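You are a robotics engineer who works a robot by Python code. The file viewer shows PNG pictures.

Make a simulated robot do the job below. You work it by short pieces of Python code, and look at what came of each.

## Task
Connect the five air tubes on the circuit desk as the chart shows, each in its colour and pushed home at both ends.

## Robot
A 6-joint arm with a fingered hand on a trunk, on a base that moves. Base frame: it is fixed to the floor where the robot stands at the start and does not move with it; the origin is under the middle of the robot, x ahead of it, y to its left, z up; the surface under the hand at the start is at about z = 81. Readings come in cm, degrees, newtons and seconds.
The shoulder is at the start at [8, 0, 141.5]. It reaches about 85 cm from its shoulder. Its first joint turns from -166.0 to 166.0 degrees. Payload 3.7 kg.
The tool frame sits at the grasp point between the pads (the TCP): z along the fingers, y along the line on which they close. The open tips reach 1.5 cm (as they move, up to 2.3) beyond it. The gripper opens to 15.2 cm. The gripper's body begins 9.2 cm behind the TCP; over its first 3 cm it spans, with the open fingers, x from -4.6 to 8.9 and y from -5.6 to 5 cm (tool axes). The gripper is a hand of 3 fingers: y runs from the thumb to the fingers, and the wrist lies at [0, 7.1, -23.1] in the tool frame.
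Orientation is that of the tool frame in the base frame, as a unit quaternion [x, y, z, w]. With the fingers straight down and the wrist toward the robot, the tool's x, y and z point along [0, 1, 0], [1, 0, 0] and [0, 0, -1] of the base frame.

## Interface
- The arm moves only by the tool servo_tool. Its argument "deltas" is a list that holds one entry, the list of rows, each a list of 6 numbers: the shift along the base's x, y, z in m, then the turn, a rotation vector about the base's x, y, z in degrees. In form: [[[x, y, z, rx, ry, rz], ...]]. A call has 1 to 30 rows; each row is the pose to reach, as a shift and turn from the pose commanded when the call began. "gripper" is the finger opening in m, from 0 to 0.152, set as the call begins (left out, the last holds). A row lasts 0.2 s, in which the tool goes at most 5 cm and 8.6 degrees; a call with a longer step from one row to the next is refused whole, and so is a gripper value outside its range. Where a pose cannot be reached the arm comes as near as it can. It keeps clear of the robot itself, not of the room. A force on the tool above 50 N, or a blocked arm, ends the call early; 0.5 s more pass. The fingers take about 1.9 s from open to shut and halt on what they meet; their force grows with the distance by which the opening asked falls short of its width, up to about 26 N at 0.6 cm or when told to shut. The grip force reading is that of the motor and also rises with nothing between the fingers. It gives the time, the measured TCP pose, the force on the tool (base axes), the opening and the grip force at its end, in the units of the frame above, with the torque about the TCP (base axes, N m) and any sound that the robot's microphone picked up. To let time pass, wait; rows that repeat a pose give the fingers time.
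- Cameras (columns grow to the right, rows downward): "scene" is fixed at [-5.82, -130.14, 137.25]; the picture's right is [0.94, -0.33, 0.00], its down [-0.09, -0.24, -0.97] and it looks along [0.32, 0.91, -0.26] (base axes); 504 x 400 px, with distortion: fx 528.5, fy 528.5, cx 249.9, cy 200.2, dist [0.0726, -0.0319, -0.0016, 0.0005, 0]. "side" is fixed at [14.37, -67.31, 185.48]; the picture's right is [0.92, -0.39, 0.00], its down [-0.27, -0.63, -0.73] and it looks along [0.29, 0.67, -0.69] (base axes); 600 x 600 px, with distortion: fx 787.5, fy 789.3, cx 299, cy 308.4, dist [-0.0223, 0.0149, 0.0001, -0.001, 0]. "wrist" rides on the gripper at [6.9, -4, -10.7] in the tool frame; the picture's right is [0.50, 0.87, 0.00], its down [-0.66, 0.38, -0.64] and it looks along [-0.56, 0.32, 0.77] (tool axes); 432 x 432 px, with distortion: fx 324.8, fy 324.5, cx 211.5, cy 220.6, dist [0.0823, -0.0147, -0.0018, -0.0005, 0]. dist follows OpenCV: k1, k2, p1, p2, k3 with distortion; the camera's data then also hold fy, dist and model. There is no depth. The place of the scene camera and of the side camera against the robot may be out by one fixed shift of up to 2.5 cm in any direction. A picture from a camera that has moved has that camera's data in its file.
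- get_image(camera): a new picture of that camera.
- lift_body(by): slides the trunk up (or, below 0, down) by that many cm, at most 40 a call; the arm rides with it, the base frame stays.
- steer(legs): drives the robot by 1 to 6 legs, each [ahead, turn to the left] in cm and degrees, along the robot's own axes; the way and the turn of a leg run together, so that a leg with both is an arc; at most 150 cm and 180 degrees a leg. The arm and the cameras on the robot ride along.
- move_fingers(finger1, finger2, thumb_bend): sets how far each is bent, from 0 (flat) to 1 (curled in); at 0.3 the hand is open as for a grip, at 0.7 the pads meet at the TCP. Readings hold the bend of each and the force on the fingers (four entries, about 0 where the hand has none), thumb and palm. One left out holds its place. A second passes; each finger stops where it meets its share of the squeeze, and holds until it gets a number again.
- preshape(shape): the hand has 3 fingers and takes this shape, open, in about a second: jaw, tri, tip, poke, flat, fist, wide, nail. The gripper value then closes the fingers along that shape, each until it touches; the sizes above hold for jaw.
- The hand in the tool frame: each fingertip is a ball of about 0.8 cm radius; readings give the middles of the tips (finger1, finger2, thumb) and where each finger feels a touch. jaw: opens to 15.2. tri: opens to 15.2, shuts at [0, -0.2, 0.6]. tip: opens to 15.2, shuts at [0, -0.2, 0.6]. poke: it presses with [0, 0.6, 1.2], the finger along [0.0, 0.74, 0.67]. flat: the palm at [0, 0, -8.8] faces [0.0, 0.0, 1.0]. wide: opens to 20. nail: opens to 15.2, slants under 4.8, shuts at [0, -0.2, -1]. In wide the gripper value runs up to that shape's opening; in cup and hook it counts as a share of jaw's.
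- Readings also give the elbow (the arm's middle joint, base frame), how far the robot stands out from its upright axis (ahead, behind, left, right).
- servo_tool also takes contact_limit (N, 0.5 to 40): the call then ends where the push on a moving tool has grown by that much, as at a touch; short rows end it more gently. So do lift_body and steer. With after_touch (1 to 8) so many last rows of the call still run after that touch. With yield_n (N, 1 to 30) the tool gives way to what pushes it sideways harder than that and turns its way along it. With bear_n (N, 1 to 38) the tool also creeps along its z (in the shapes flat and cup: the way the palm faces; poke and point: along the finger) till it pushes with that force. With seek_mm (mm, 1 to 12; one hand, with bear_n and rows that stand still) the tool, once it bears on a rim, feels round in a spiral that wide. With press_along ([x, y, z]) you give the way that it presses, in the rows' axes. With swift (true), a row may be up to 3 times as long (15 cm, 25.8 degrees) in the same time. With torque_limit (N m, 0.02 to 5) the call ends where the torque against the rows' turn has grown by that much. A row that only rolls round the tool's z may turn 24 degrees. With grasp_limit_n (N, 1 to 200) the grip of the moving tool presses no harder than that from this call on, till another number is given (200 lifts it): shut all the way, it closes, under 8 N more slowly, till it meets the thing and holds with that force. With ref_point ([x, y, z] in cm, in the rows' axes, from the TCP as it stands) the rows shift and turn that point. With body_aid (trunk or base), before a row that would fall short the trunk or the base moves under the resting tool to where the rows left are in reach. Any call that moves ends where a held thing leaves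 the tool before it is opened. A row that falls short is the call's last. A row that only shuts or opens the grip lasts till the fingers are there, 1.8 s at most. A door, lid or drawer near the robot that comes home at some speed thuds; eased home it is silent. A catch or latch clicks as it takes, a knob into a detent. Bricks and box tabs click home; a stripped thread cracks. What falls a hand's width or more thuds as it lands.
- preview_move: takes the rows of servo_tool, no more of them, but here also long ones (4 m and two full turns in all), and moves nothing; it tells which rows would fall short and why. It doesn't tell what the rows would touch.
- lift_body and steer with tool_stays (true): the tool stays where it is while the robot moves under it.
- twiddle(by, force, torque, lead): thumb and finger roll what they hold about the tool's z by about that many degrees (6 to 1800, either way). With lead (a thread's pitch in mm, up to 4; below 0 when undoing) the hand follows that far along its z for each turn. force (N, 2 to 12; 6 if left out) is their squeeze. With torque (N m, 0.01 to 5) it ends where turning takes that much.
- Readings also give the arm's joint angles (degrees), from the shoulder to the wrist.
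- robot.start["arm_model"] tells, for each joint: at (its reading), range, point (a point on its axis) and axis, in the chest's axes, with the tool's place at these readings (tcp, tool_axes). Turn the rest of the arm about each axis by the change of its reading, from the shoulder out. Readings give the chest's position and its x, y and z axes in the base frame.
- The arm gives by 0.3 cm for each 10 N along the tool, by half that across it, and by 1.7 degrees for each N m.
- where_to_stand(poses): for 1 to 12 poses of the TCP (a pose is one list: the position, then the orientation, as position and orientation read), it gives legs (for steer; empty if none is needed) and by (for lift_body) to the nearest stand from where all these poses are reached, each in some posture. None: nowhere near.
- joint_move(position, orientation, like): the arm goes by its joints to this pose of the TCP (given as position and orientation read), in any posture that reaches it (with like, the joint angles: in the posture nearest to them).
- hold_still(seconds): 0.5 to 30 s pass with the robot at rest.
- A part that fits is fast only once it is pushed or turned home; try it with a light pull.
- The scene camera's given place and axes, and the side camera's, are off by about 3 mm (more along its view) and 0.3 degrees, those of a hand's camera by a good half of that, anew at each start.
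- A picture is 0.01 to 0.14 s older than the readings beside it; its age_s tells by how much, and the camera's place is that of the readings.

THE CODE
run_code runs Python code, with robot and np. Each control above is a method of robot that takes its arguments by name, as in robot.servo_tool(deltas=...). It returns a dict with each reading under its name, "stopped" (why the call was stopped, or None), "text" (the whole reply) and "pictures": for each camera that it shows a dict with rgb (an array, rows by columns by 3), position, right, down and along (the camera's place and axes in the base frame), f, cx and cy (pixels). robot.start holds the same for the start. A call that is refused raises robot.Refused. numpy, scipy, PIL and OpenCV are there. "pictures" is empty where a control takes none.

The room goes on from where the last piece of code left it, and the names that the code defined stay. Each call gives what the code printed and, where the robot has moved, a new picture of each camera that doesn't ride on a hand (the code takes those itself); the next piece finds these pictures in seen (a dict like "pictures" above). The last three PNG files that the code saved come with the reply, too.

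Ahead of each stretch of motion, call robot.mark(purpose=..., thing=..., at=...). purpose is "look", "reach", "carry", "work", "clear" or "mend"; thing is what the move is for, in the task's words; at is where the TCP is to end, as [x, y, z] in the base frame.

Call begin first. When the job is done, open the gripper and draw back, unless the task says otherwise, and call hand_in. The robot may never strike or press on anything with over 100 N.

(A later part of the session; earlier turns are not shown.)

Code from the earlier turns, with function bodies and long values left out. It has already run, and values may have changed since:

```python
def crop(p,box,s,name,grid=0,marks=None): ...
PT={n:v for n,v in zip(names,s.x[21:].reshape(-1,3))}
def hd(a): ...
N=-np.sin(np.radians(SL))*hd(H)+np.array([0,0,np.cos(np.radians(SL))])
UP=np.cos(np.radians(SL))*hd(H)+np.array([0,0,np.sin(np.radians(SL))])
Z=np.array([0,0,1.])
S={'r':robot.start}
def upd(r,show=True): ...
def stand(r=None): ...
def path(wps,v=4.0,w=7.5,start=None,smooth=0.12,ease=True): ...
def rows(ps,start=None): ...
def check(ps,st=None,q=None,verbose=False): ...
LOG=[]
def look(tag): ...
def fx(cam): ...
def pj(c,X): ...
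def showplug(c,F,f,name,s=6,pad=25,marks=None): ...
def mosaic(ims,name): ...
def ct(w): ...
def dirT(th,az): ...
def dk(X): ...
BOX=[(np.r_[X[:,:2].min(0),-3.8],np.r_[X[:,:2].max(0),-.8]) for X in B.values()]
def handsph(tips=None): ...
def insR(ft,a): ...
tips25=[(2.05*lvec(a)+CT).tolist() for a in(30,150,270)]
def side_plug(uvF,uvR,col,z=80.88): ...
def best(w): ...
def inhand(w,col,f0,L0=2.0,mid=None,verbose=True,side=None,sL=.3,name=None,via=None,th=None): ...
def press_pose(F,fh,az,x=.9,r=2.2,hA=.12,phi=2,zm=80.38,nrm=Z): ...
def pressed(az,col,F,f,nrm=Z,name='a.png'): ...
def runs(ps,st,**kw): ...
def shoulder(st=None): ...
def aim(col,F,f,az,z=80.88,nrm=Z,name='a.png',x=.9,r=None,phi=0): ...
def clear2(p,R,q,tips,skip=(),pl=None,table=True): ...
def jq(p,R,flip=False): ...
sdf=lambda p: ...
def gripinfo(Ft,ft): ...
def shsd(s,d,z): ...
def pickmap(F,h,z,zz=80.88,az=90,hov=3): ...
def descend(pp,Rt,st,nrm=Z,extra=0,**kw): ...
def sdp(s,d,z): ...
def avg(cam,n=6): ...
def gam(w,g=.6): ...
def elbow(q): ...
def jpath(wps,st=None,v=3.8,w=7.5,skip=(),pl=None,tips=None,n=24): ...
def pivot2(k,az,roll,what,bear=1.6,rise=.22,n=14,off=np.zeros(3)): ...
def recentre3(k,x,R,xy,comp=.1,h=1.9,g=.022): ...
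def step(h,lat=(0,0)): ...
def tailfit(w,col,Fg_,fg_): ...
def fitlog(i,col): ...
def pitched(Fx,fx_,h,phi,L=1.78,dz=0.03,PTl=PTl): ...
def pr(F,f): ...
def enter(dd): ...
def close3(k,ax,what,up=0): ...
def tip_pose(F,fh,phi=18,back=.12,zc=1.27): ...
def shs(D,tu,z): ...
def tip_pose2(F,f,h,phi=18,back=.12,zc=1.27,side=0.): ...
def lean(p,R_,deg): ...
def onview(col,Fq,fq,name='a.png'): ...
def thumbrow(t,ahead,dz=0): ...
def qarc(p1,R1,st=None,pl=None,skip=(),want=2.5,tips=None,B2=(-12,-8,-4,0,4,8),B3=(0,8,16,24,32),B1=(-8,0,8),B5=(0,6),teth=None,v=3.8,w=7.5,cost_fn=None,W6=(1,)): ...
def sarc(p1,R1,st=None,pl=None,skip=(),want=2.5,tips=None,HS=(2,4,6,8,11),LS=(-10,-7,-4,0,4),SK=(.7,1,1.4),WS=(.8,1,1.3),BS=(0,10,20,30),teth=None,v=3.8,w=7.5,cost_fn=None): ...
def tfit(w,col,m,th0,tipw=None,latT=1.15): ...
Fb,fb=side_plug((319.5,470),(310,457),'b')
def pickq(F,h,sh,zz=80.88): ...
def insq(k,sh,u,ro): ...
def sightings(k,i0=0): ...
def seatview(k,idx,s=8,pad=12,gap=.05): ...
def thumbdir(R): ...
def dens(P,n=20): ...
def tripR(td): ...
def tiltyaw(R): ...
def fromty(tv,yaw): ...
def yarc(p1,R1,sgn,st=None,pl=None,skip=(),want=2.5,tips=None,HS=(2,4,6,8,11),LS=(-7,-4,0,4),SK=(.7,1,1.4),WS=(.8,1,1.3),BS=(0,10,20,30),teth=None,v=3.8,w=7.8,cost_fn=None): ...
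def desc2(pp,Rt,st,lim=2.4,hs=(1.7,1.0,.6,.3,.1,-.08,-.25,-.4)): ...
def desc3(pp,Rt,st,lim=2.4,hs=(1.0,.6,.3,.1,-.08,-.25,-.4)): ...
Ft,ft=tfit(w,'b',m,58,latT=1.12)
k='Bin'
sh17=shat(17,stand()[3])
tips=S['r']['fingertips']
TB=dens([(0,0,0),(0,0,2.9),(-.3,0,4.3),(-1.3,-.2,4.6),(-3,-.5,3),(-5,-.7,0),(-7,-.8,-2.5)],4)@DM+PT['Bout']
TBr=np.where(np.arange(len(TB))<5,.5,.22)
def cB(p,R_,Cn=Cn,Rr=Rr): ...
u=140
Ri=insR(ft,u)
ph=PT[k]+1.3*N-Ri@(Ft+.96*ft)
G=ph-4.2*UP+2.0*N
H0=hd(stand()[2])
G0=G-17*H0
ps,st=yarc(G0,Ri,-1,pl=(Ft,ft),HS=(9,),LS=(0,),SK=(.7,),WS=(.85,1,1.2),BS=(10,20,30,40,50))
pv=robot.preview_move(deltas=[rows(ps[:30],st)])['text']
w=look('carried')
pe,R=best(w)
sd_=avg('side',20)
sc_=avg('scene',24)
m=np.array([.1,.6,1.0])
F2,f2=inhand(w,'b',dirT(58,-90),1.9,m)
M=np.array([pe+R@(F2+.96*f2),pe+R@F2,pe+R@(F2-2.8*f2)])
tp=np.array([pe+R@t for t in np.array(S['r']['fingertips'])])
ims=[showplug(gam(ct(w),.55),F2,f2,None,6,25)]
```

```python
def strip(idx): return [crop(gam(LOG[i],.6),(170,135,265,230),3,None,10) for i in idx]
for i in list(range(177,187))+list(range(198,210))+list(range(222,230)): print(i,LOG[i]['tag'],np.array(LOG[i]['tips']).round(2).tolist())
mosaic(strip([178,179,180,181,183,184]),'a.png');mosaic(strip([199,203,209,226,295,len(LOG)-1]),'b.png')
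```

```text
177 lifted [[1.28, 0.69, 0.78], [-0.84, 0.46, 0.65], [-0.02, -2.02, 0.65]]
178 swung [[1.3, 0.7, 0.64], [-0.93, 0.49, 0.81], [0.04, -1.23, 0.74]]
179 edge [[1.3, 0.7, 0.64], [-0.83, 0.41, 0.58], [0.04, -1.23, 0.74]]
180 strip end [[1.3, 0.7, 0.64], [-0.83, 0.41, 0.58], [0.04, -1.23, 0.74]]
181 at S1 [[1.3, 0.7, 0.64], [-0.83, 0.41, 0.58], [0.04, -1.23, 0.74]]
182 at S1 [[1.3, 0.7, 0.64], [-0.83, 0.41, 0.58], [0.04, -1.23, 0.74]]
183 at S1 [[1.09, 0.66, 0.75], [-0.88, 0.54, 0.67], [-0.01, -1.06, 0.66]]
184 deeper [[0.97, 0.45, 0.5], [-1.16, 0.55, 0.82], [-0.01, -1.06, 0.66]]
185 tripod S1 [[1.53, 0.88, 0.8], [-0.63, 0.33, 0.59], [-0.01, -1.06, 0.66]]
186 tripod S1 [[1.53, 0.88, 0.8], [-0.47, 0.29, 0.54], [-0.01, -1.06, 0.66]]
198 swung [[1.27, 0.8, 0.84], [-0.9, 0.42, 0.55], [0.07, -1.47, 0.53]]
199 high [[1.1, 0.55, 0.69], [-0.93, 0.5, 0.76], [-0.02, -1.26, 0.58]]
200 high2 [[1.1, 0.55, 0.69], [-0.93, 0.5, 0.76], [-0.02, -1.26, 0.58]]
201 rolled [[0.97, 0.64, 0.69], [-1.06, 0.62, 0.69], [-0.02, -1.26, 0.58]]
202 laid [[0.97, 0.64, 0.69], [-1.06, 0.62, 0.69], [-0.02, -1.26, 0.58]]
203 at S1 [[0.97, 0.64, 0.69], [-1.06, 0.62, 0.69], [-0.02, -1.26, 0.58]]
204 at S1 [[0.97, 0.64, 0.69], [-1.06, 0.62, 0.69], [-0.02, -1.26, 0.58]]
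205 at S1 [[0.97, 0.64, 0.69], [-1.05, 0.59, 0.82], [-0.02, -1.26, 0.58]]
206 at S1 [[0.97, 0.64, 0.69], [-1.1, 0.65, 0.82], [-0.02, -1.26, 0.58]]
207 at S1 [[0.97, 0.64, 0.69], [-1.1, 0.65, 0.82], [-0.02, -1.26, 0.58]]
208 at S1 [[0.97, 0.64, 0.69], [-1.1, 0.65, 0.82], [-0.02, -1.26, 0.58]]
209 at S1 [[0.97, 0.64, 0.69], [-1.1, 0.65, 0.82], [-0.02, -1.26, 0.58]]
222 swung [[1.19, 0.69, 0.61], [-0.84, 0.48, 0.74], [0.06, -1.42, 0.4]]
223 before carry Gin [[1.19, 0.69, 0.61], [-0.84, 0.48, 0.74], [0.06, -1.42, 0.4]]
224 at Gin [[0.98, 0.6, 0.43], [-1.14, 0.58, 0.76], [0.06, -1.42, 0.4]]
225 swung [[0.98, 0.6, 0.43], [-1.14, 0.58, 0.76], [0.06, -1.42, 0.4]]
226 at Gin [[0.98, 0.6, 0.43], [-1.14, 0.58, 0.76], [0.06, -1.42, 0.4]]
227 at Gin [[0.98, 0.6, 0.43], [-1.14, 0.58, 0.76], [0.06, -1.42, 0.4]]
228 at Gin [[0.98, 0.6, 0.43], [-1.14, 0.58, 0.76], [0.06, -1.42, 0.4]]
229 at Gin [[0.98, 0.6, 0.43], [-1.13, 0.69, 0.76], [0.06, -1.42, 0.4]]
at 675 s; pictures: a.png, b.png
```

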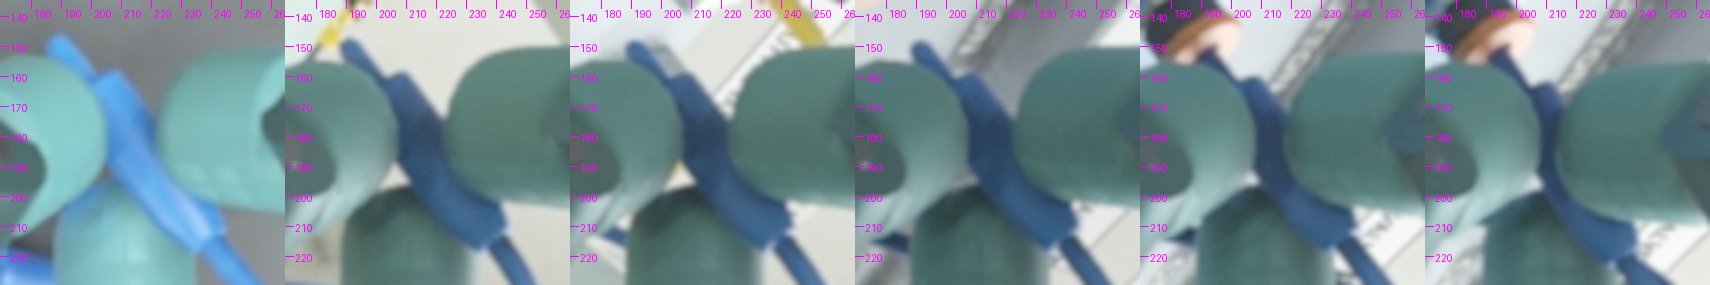

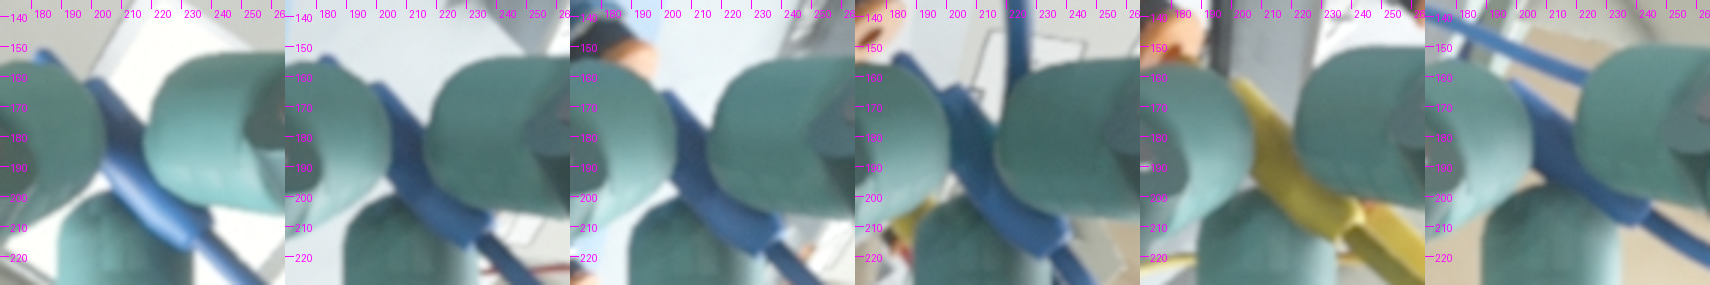

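```python
print('desk front',sdf(PT['d1']),'mat corner',sdf(PT['m1']),'yaw now',tiltyaw(R)[1])
Fb,fb=side_plug((271,425.5),(259,413.5),'b');print(sdf(Fb))
for s_,d_ in ((57,-9),(57,-12),(57,-15),(72,-5.3)):
    X_=sdp(s_,d_,0);print(s_,d_,X_.round(1),[(h,pickq(X_,h,shoulder()),pickq(X_,h,sh17)) for h in (85,95,103,112,122)])
```

```text
desk front (np.float64(66.5018985124838), np.float64(-9.137229037308119)) mat corner (np.float64(62.313782852235086), np.float64(-3.2422152524717895)) yaw now -27.539972909023586
Traceback (most recent call last):
  File "code529", line 2, in <module>
    Fb,fb=side_plug((271,425.5),(259,413.5),'b');print(sdf(Fb))
          ~~~~~~~~~^^^^^^^^^^^^^^^^^^^^^^^^^^^^^
  File "code72", line 7, in side_plug
    sd_=fx('side');a=onz(sd_,uvF,z);b=onz(sd_,uvR,z)
                     ~~~^^^^^^^^^^^
  File "code2", line 21, in onz
    o,d=ray(p,uv); return o+d*(z-o[2])/d[2]
        ~~~^^^^^^
TypeError: 'numpy.ndarray' object is not callable
at 675 s; pictures: none, as the robot has not moved
```

```python
import linecache, ast
src=''.join(linecache.getlines('code2'))
for node in ast.parse(src).body:
    if isinstance(node,ast.FunctionDef) and node.name=='ray': print(ast.get_source_segment(src,node));exec(ast.get_source_segment(src,node),globals())
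bad=set()
for i in range(1,530):
    s_=''.join(linecache.getlines('code%d'%i))
    try: t_=ast.parse(s_)
    except Exception: continue
    for node in t_.body:
        if isinstance(node,ast.FunctionDef):
            if node.name=='ray': print('ray defined in',i)
            if not callable(globals().get(node.name)): bad.add(node.name)
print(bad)
Fb,fb=side_plug((271,425.5),(259,413.5),'b');print(sdf(Fb))
for s_,d_ in ((57,-9),(57,-12),(57,-15),(72,-5.3)):
    X_=sdp(s_,d_,0);print(s_,d_,X_.round(1),[(h,pickq(X_,h,shoulder()),pickq(X_,h,sh17)) for h in (85,95,103,112,122)])
```

```text
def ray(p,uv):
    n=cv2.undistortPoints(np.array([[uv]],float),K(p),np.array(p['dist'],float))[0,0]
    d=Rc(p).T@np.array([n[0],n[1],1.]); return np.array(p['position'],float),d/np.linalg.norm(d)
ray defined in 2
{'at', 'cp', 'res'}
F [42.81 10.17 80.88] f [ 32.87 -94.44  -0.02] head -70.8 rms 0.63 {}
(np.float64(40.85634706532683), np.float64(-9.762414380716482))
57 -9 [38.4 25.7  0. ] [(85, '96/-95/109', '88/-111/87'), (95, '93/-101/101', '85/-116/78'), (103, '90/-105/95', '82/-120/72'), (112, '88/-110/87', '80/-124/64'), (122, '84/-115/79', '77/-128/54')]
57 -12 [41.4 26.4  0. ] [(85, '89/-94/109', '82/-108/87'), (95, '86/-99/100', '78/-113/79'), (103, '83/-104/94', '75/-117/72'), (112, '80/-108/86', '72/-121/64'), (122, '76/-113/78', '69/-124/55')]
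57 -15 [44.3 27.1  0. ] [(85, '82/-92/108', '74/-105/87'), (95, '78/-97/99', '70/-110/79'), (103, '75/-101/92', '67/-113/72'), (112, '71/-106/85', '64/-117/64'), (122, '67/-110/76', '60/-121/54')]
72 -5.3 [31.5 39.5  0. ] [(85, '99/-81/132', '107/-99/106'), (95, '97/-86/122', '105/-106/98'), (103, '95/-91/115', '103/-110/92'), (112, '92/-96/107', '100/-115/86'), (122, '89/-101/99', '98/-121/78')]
at 675 s; pictures: none, as the robot has not moved
```

```python
Rl=fromty(np.zeros(3),-72.);Xl=sdp(71.8,-4.9,0);Xl[2]=80.1;tip2=F2+.96*f2
pl_=Xl+.32*Z-Rl@tip2;print(pl_,'plug heading',np.degrees(np.arctan2((Rl@f2)[1],(Rl@f2)[0])),jq(pl_,Rl).round())
ppx,Rtx=press_pose(np.array([*sdp(71,-4.9,0)[:2],80.58]),hd(103),90,r=2.07,x=.9,zm=80.08,phi=-1)
print(clear2(ppx,Rtx,jq(ppx,Rtx),tips25,table=False),clear2(ppx+1.2*hd(13),Rtx,jq(ppx,Rtx),tips25,table=False),jq(ppx,Rtx).round(),BOX[0])
st=best(LOG[-1]);ta,ya=tiltyaw(st[1]);W=[]
for t in np.linspace(0,1,9)[1:]:
    p=st[0]+(pl_+1.5*Z-st[0])*np.array([t,t,t**1.6]);W.append((p,fromty(ta*(1-t),ya+(-72-ya)*t)))
W.append((pl_,Rl));ps=path(W,start=st,v=3,w=7.5);wv,Q=check(ps)
print([(round(float(c_),1),n_) for c_,n_ in [clear2(p,R_,q_,tips,(),(F2,f2),table=False) for (p,R_),q_ in zip(ps,Q[1:])]]);print([round(float((p+R_@tip2)[2]),1) for p,R_ in ps])
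```

```text
[31.9  37.73 83.1 ] plug heading 118.79882103992043 [ 64.   6.  96.  39. -92. 108.]
(np.float64(0.8713103979295129), 'box5') (np.float64(0.061074456915593656), 'box5') [ 63.   4.  96.  37. -87. 111.] (array([ 30.42, -10.63,  -3.8 ]), array([43.14, -5.6 , -0.8 ]))
rows 15 worst 0.0 maxstep 7.0 min [  14.    1.   93.  -36. -100.  100.] max [ 64.   6. 113.  39. -92. 109.] end [ 64.   6.  96.  39. -92. 108.]
[(7.2, 'archBout'), (7.3, 'archBout'), (7.4, 'box5'), (7.0, 'box5'), (6.6, 'box5'), (6.2, 'box5'), (5.8, 'box5'), (5.4, 'box5'), (5.0, 'box5'), (4.7, 'box5'), (4.1, 'box5'), (3.3, 'box5'), (2.5, 'box5'), (1.7, 'box5'), (1.3, 'box5')]
[88.5, 88.2, 87.8, 87.4, 86.9, 86.4, 85.9, 85.3, 84.7, 84.1, 83.5, 82.9, 82.3, 81.3, 80.4]
at 675 s; pictures: none, as the robot has not moved
```

```python
Rl=fromty(np.zeros(3),-80.);Xl=sdp(71.8,-4.5,0);Xl[2]=80.1;pl_=Xl+.34*Z-Rl@tip2;W=[]
for t in np.linspace(0,1,9)[1:]:
    p=st[0]+(pl_+1.5*Z-st[0])*np.array([t,t,t**1.6]);W.append((p,fromty(ta*(1-t),ya+(-80-ya)*t)))
W.append((pl_,Rl));ps=path(W,start=st,v=3,w=7.5);wv,Q=check(ps);assert wv<.1
robot.mark(purpose='mend',thing='last blue tube, first plug: lay it down and grip anew',at=pl_.tolist())
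r=runs(ps,st)
w=look('set down');mosaic([crop(w,(60,40,360,340),3,None,20),crop(fx('side'),(120,260,300,440),5,None,20)],'a.png')
```

```text
rows 15 worst 0.0 maxstep 6.0 min [  14.   -0.   93.  -36. -100.  100.] max [ 63.   4. 115.  37. -87. 116.] end [ 63.   4. 100.  37. -87. 115.]
{'stopped': None, 'time': 678.3, 'position': [31.54, 37.42, 83.09], 'wrist_force': [-0.1, -0.2, -0.1], 'moment': [-0.01, -0.01, 0.02], 'finger_gap': 0.73, 'grasp_force': 5.6, 'bend': [0.66, 0.7, 0.68], 'finger forces': [5.3, 5.1, 0.0, 0.0, 0.0, 0.1], 'fingertips': [[1.21, 0.65, 0.83], [-0.86, 0.45, 0.66], [0.01, -1.17, 0.59]], 'joint angles': [63.7, 3.7, 0.0, 99.2, 37.0, -87.0, 113.9]}
  > touch: [[0.58, 0.69, 1.09], [-0.32, 0.52, 0.89], -]
  > joints allow a turn about the tool's z of: [50.0, -50.0]
at 679 s; pictures: scene, side, a.png
```

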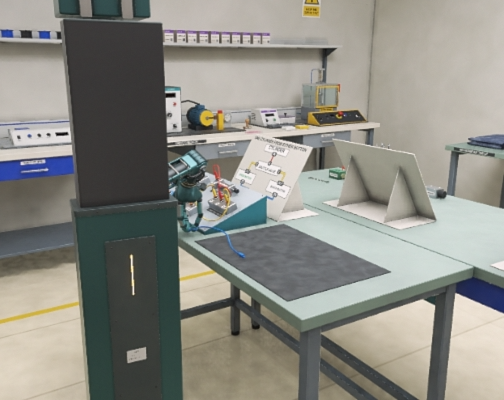

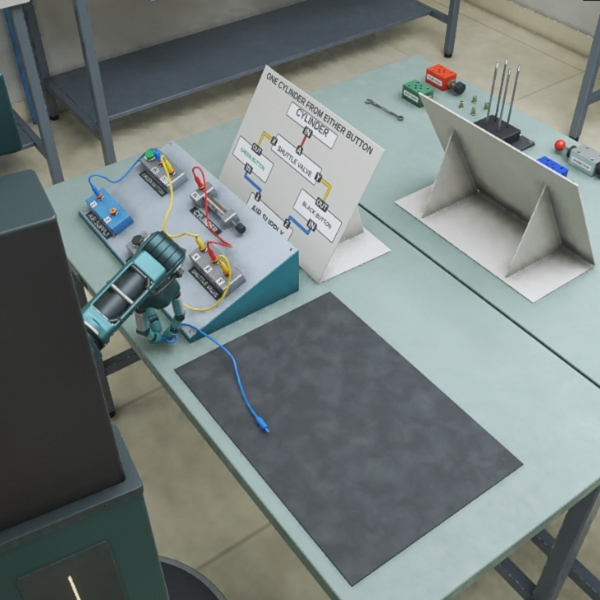

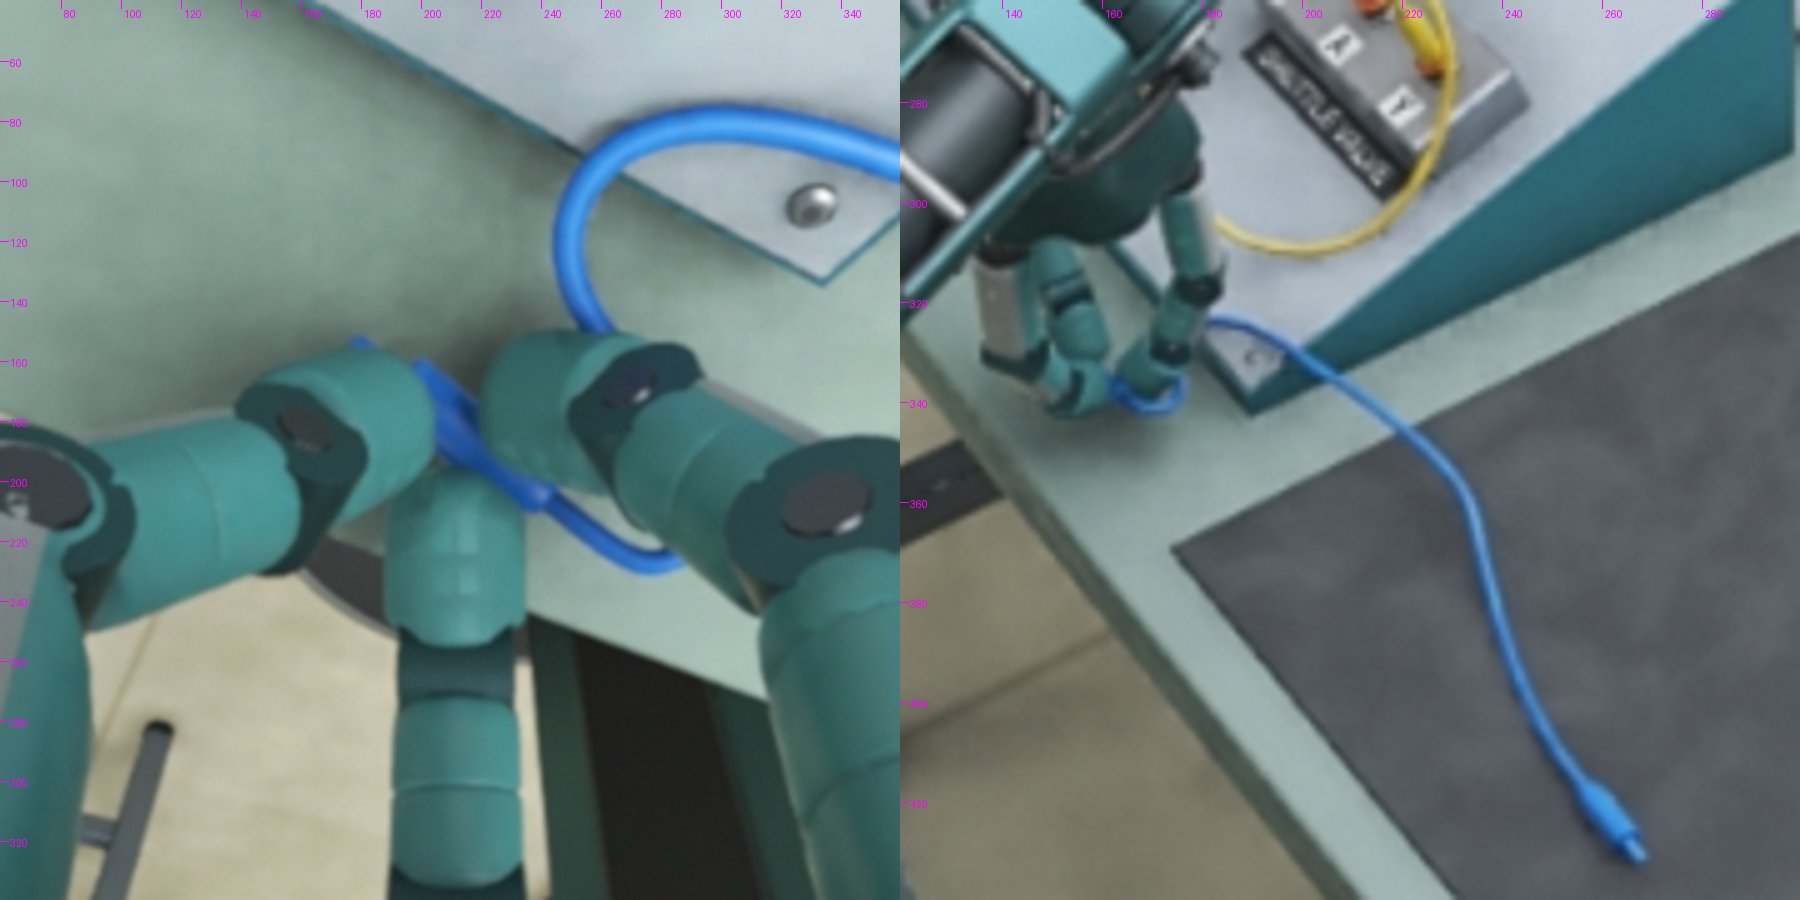

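```python
pe,R=best(w)
for ds in (5,7,9):
  for dd_ in (-4.5,-4.0):
    ppx,Rtx=press_pose(np.array([*sdp(71+ds,dd_,0)[:2],80.58]),hd(108),90,r=2.07,x=.9,zm=80.08,phi=-1)
    print(ds,dd_,clear2(ppx,Rtx,jq(ppx,Rtx),tips25,table=False),jq(ppx,Rtx).round(),jq(ppx+3*Z,Rtx).round())
print([(lo.round(1).tolist(),hi.round(1).tolist()) for lo,hi in BOX])
```

```text
5 -4.5 (np.float64(-0.581395255246208), 'archBout') [ 56.   8.  92.  36. -85. 112.] [ 56.   8.  98.  36. -90. 116.]
5 -4.0 (np.float64(-0.7488786625845052), 'archBout') [ 55.   7.  93.  36. -85. 113.] [ 55.   8.  98.  36. -90. 116.]
7 -4.5 (np.float64(-1.5765363607255474), 'archBout') [ 53.  10.  89.  36. -83. 114.] [ 53.  10.  95.  35. -88. 118.]
7 -4.0 (np.float64(-1.4134478208216064), 'archBout') [ 52.   9.  90.  35. -83. 115.] [ 52.   9.  96.  35. -88. 118.]
9 -4.5 (np.float64(-1.1322915396429405), 'archBout') [ 50.  11.  87.  35. -81. 116.] [ 50.  12.  93.  34. -86. 120.]
9 -4.0 (np.float64(-1.2733007330147286), 'archBout') [ 49.  11.  88.  35. -81. 117.] [ 49.  11.  94.  34. -86. 120.]
[([30.4, -10.6, -3.8], [43.1, -5.6, -0.8]), ([31.0, 4.4, -3.8], [43.2, 9.2, -1.2]), ([11.0, -10.7, -3.8], [24.2, -5.6, -0.8]), ([-2.5, -2.9, -3.8], [10.3, 2.0, -0.8]), ([11.3, 6.1, -3.8], [23.7, 10.9, -0.8]), ([-3.9, -13.4, -30.0], [46.0, 13.6, -3.7])]
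at 679 s; pictures: none, as the robot has not moved
```

```python
C25,R25=handsph(tips25)
for ds in (4,5,6,7):
  for h in (100,115):
    ppx,Rtx=press_pose(np.array([*sdp(71+ds,-4.5,0)[:2],80.58]),hd(h),90,r=2.07,x=.9,zm=80.08,phi=-1)
    D_=np.linalg.norm((ppx+C25@Rtx.T)[:,None]-TB[None],axis=2)-R25[:,None]-TBr[None]
    print(ds,h,clear2(ppx,Rtx,jq(ppx,Rtx),tips25,['Bout'],table=False),round(D_.min(),1),np.unravel_index(D_.argmin(),D_.shape))
```

```text
4 100 (np.float64(1.3457010068647146), 'box5') 2.6 (np.int64(25), np.int64(15))
4 115 (np.float64(0.8029156175881642), 'box5') 1.2 (np.int64(25), np.int64(13))
5 100 (np.float64(1.3457010068647128), 'box5') 2.0 (np.int64(25), np.int64(14))
5 115 (np.float64(0.8029156175881613), 'box5') 0.5 (np.int64(25), np.int64(12))
6 100 (np.float64(1.3457010068647106), 'box5') 1.3 (np.int64(25), np.int64(13))
6 115 (np.float64(0.8029156175881578), 'box5') 0.1 (np.int64(25), np.int64(12))
7 100 (np.float64(1.3457010068647128), 'box5') 0.7 (np.int64(25), np.int64(12))
7 115 (np.float64(0.8029156175881631), 'box5') 0.1 (np.int64(25), np.int64(12))
at 679 s; pictures: none, as the robot has not moved
```

```python
st=best(LOG[-1]);Rl=fromty(np.zeros(3),-86.);Xl=sdp(77.2,-4.6,0);Xl[2]=80.1;pl_=Xl+.34*Z-Rl@tip2
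ps=path([((st[0]+pl_)/2+.8*Z,fromty(np.zeros(3),-83.)),(pl_,Rl)],start=st,v=2,w=7.5);wv,Q=check(ps);assert wv<.1
robot.mark(purpose='mend',thing='last blue tube, first plug: lay it down and grip anew',at=pl_.tolist())
r=runs(ps,st)
w=look('set down');mosaic([crop(w,(60,40,432,340),3,None,20),crop(fx('side'),(110,250,290,440),4,None,20)],'a.png')
```

```text
rows 5 worst 0.01 maxstep 4.0 min [ 54.   4.  97.  32. -87. 114.] max [ 64.   6. 100.  37. -78. 127.] end [ 54.   6.  97.  32. -78. 127.]
{'stopped': None, 'time': 680.3, 'position': [30.09, 42.94, 82.85], 'wrist_force': [-0.4, -0.2, 0.2], 'moment': [0.01, 0.01, 0.02], 'finger_gap': 0.73, 'grasp_force': 5.2, 'bend': [0.66, 0.7, 0.68], 'finger forces': [5.5, 5.1, 0.1, 0.2, 0.1, 0.0], 'fingertips': [[1.21, 0.65, 0.83], [-0.86, 0.45, 0.66], [0.01, -1.17, 0.59]], 'joint angles': [54.0, 6.1, 0.0, 96.0, 32.2, -77.7, 126.2]}
  > touch: [[0.63, 0.7, 1.15], [-0.32, 0.62, 0.89], -]
  > joints allow a turn about the tool's z of: [40.0, -60.0]
at 681 s; pictures: scene, side, a.png
```

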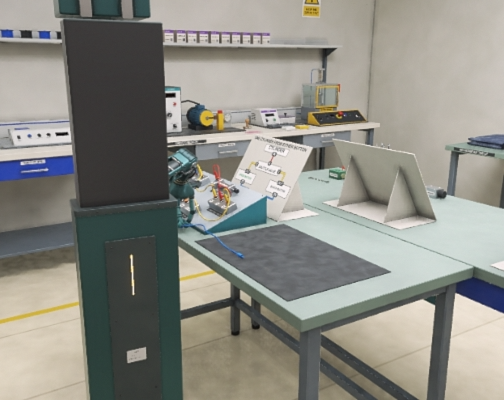

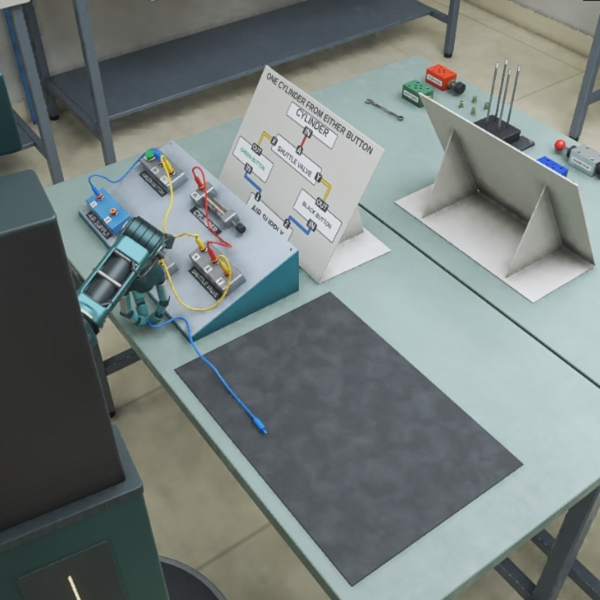

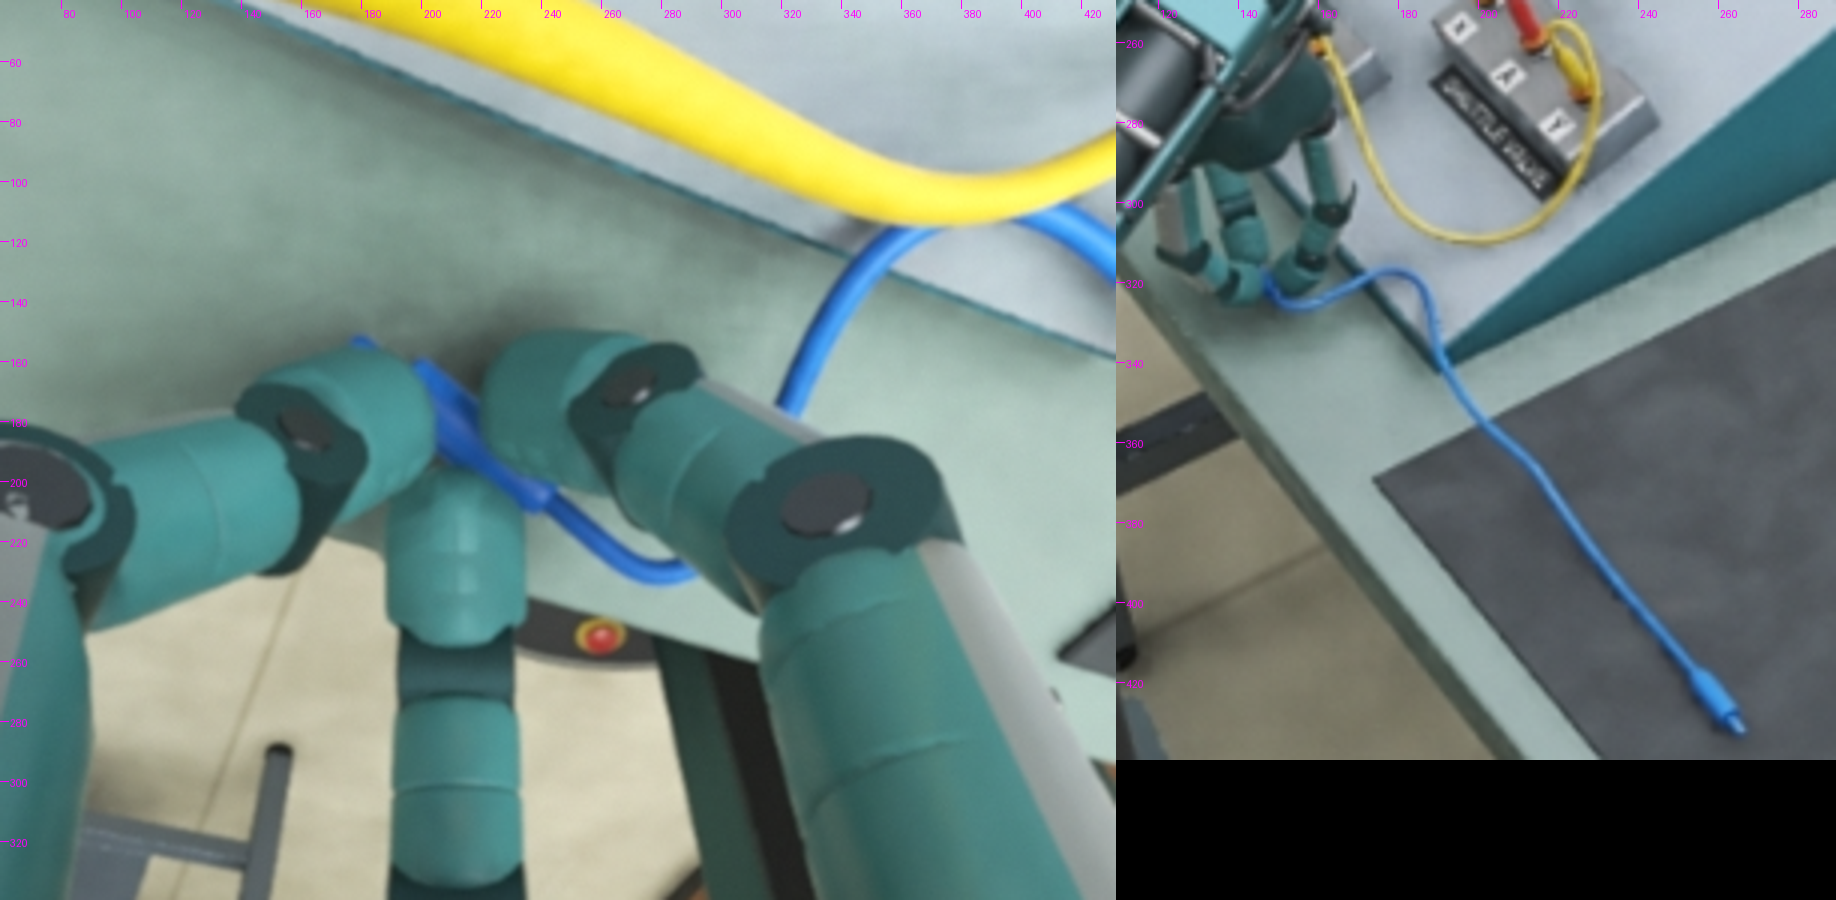

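```python
r=upd(robot.servo_tool(deltas=[[[0,0,h/100,0,0,0] for h in(0,0,0,.15,.4,.5)]],gripper=.0245,grasp_limit_n=22))
w=look('laid');mosaic([crop(w,(100,80,340,280),4,None,10),crop(avg('side',8),(120,295,190,345),12,None,10)],'a.png')
```

```text
{'stopped': None, 'time': 683.3, 'position': [30.03, 42.95, 83.5], 'wrist_force': [-0.2, -0.2, 0.5], 'moment': [0.0, -0.01, -0.01], 'finger_gap': 2.41, 'grasp_force': 0.1, 'bend': [0.64, 0.64, 0.64], 'finger forces': [0.1, 0.0, 0.0, 0.1, 0.0, 0.1], 'fingertips': [[1.86, 1.05, 0.62], [-1.65, 0.99, 0.6], [0.0, -1.98, 0.67]], 'joint angles': [53.9, 6.0, 0.0, 97.2, 32.1, -78.5, 126.8]}
  > joints allow a turn about the tool's z of: [30.0, -60.0]
at 683 s; pictures: scene, side, a.png
```

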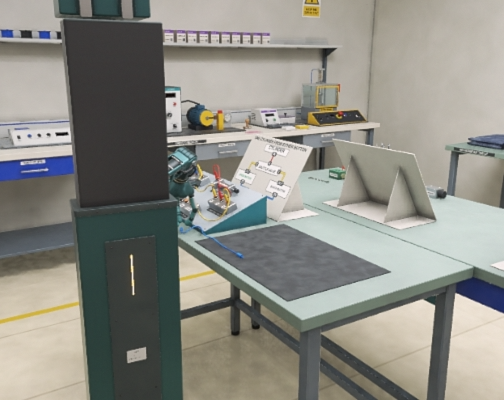

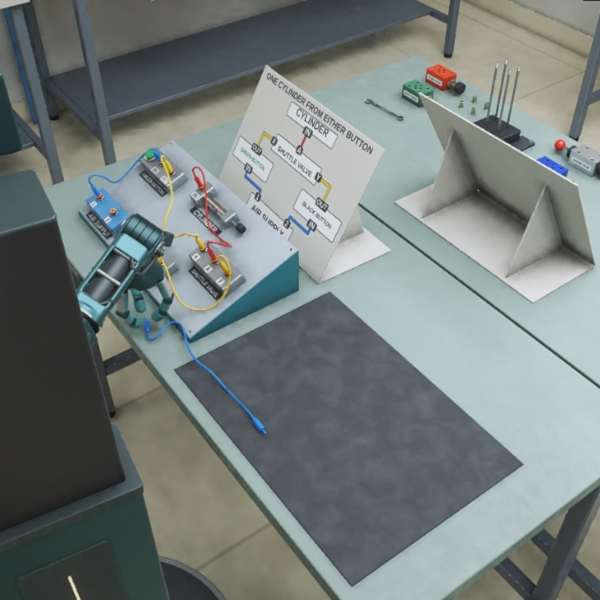

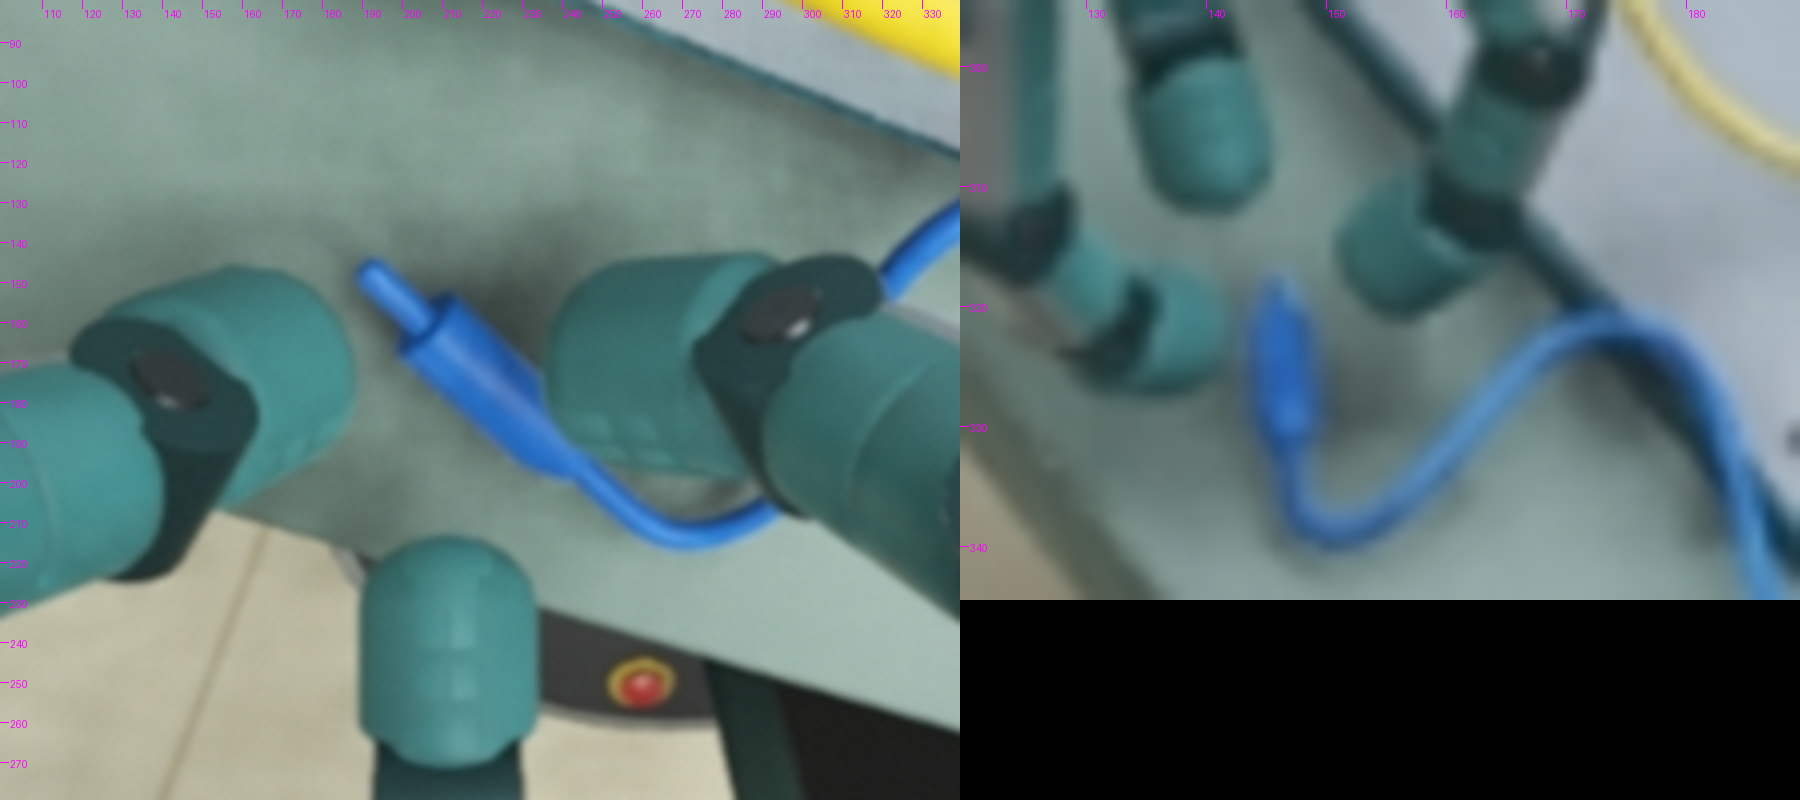

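```python
F0_,f0_=side_plug((146,321),(147,331),'b',z=80.58)
F,f,pp,Rt,st=aim('b',F0_,f0_,90,z=80.58,phi=-1,x=.88,r=2.0)
print(sdf(F),jq(pp,Rt).round(),clear2(pp,Rt,jq(pp,Rt),tips25,['Bout'],table=False),cB(pp,Rt,C25,R25))
print([sdf(pp+Rt@t) for t in np.array(S['r']['fingertips'])])
sd_=avg('side',8);X_=np.array([pp+Rt@t for t in np.array(S['r']['fingertips'])]);X_[:,2]=80.35
crop(sd_,(120,295,190,345),12,'b.png',10,marks=pj(sd_,X_))
```

```text
F [30.22 43.29 80.58] f [20.44 97.89  0.01] head 78.2 rms 0.31 {}
F [30.18 43.49 80.58] f [21.43 97.68  0.03] head 77.6 rms 0.25 {}
shift [-0.06 -0.56 -1.55] turn [ -1.3    0.12 -16.42]
(np.float64(76.1677319936511), np.float64(-4.9610285631439455)) [ 51.   3.  97.  22. -69. 143.] (np.float64(2.0141665999030076), 'box5') 3.9
[(np.float64(73.41056895360983), np.float64(-5.711880669331224)), (np.float64(74.96931118847831), np.float64(-2.56639763012144)), (np.float64(76.94412795620107), np.float64(-5.329287040513536))]
at 683 s; pictures: a.png, b.png
```

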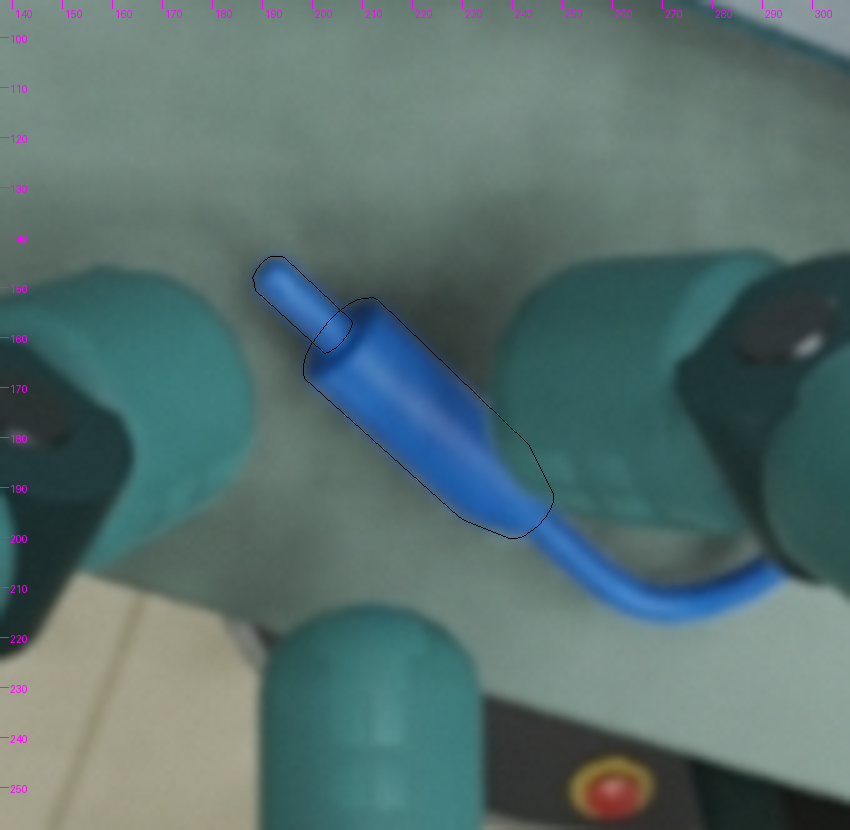

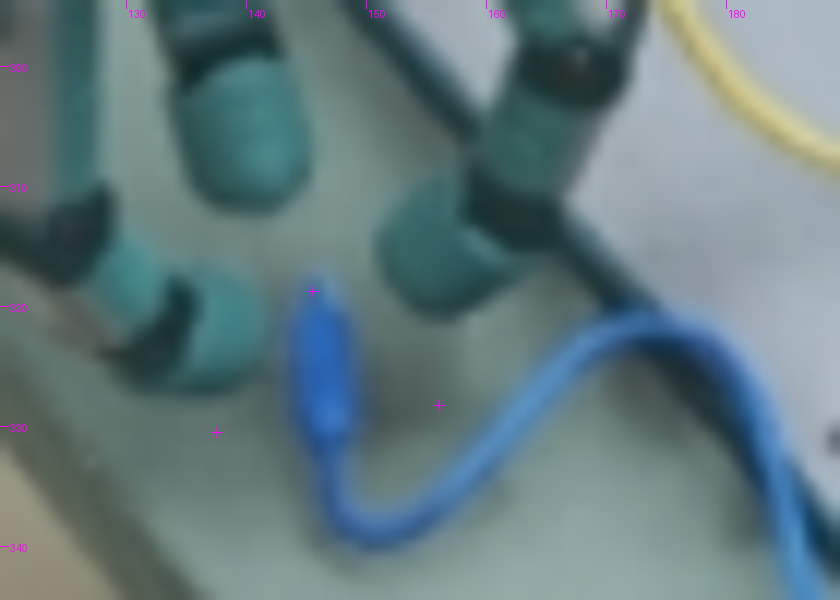

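```python
robot.mark(purpose='reach',thing='last blue tube, first plug',at=pp.tolist())
print(pp);r=desc3(pp,Rt,st)
pressed(90,'b',F,f)
```

```text
[29.95 42.41 81.86]
{'stopped': "stopped in row 10: the force on the tool changed by as much as was asked; the commanded pose now lies on the row's line, as far along as the tool got", 'time': 686.0, 'position': [29.99, 42.35, 81.73], 'wrist_force': [0.2, 0.2, 2.0], 'moment': [0.04, 0.01, -0.01], 'finger_gap': 2.43, 'grasp_force': 0.0, 'bend': [0.64, 0.64, 0.63], 'finger forces': [0.1, 0.0, 0.0, 0.1, 2.1, 0.1], 'fingertips': [[1.86, 1.05, 0.62], [-1.65, 0.99, 0.6], [0.05, -2.16, 0.53]], 'joint angles': [51.2, 3.5, 0.0, 97.0, 22.3, -68.5, 143.1]}
  > touch: [-, -, [0.1, -1.81, 1.09]]
  > joints allow a turn about the tool's z of: [20.0, -80.0]
  > stopped in row 10: the force on the tool changed by as much as was asked; the commanded pose now lies on the row's line, as far along as the tool got
moved 0.05 -0.14 yaw -1.8
  ahead -2.25 left -1.72 h 1.08
  ahead -2.20 left 1.79 h 1.08
  ahead 0.95 left 0.10 h 1.09
at 688 s; pictures: scene, side, a.png
```

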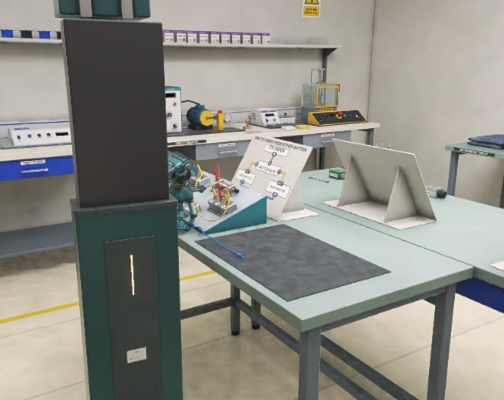

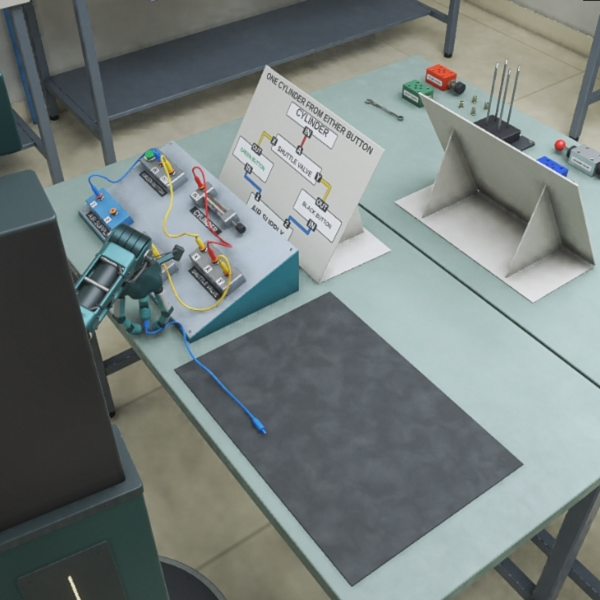

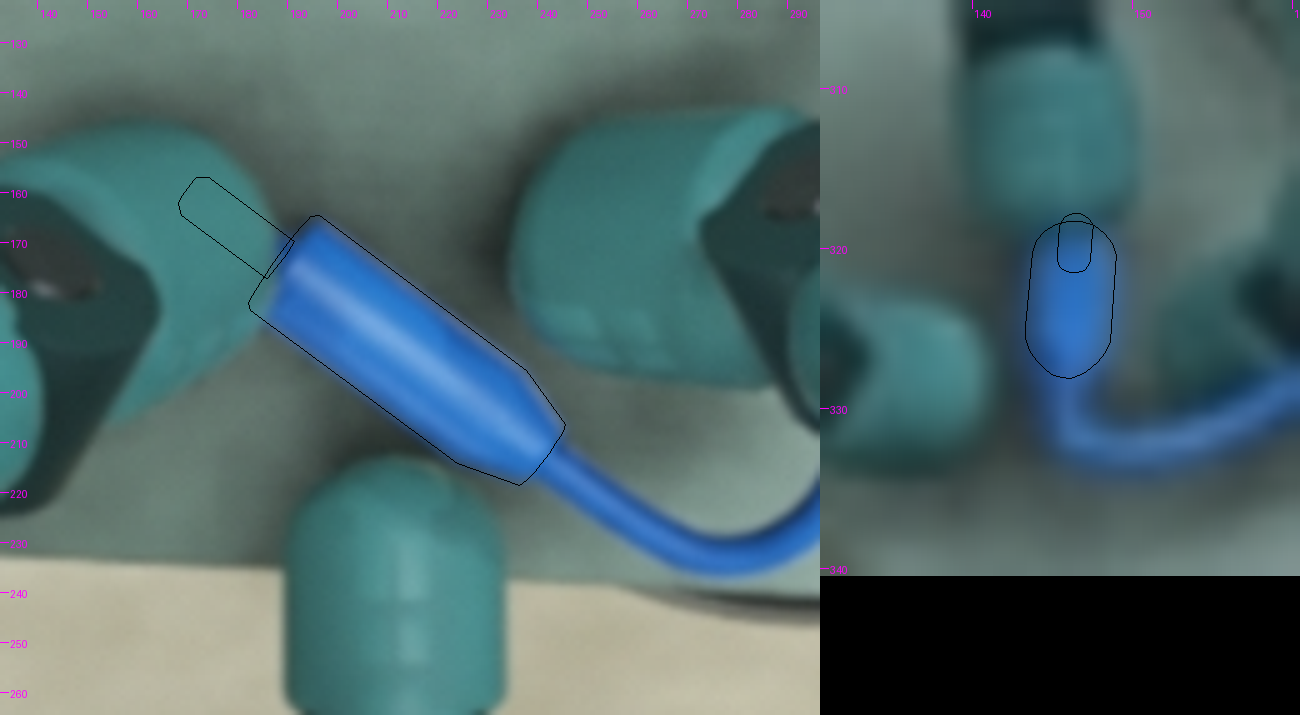

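```python
r=upd(robot.move_fingers(finger1=.688,finger2=.705))
w=look('pinched');fitlog(len(LOG)-1,'b');mosaic([crop(gam(l,.7),(150,130,270,240),5,None,10) for l in (w,LOG[318],LOG[313])],'a.png')
```

```text
{'stopped': None, 'time': 691.5, 'position': [29.82, 42.16, 81.66], 'wrist_force': [-0.2, 0.2, -0.6], 'moment': [0.03, 0.0, 0.02], 'finger_gap': 1.72, 'grasp_force': 8.0, 'bend': [0.66, 0.69, 0.62], 'finger forces': [7.8, 7.8, 0.1, 0.0, 0.0, 0.0], 'fingertips': [[1.3, 0.76, 0.75], [-0.84, 0.5, 0.66], [-0.05, -2.15, 0.49]], 'joint angles': [51.3, 3.3, 0.0, 97.2, 22.4, -68.6, 143.0]}
  > mean force: [-0.22, -0.04, 1.38]
  > touch: [[0.8, 0.63, 0.64], [-0.18, 0.59, 0.65], -]
334 pinched xmid 0.20 F [ 0.48 -1.24  1.49] th 66 az -83 L 2.05 thumb [-0.05 -2.15  0.49] ahead 0.36 lat 1.41 side -0.46
334 pinched xmid 0.20 F [ 0.48 -1.24  1.49] th 66 az -83 L 2.05 thumb [-0.05 -2.15  0.49] ahead 0.36 lat 1.41 side -0.46
at 692 s; pictures: scene, side, a.png
```

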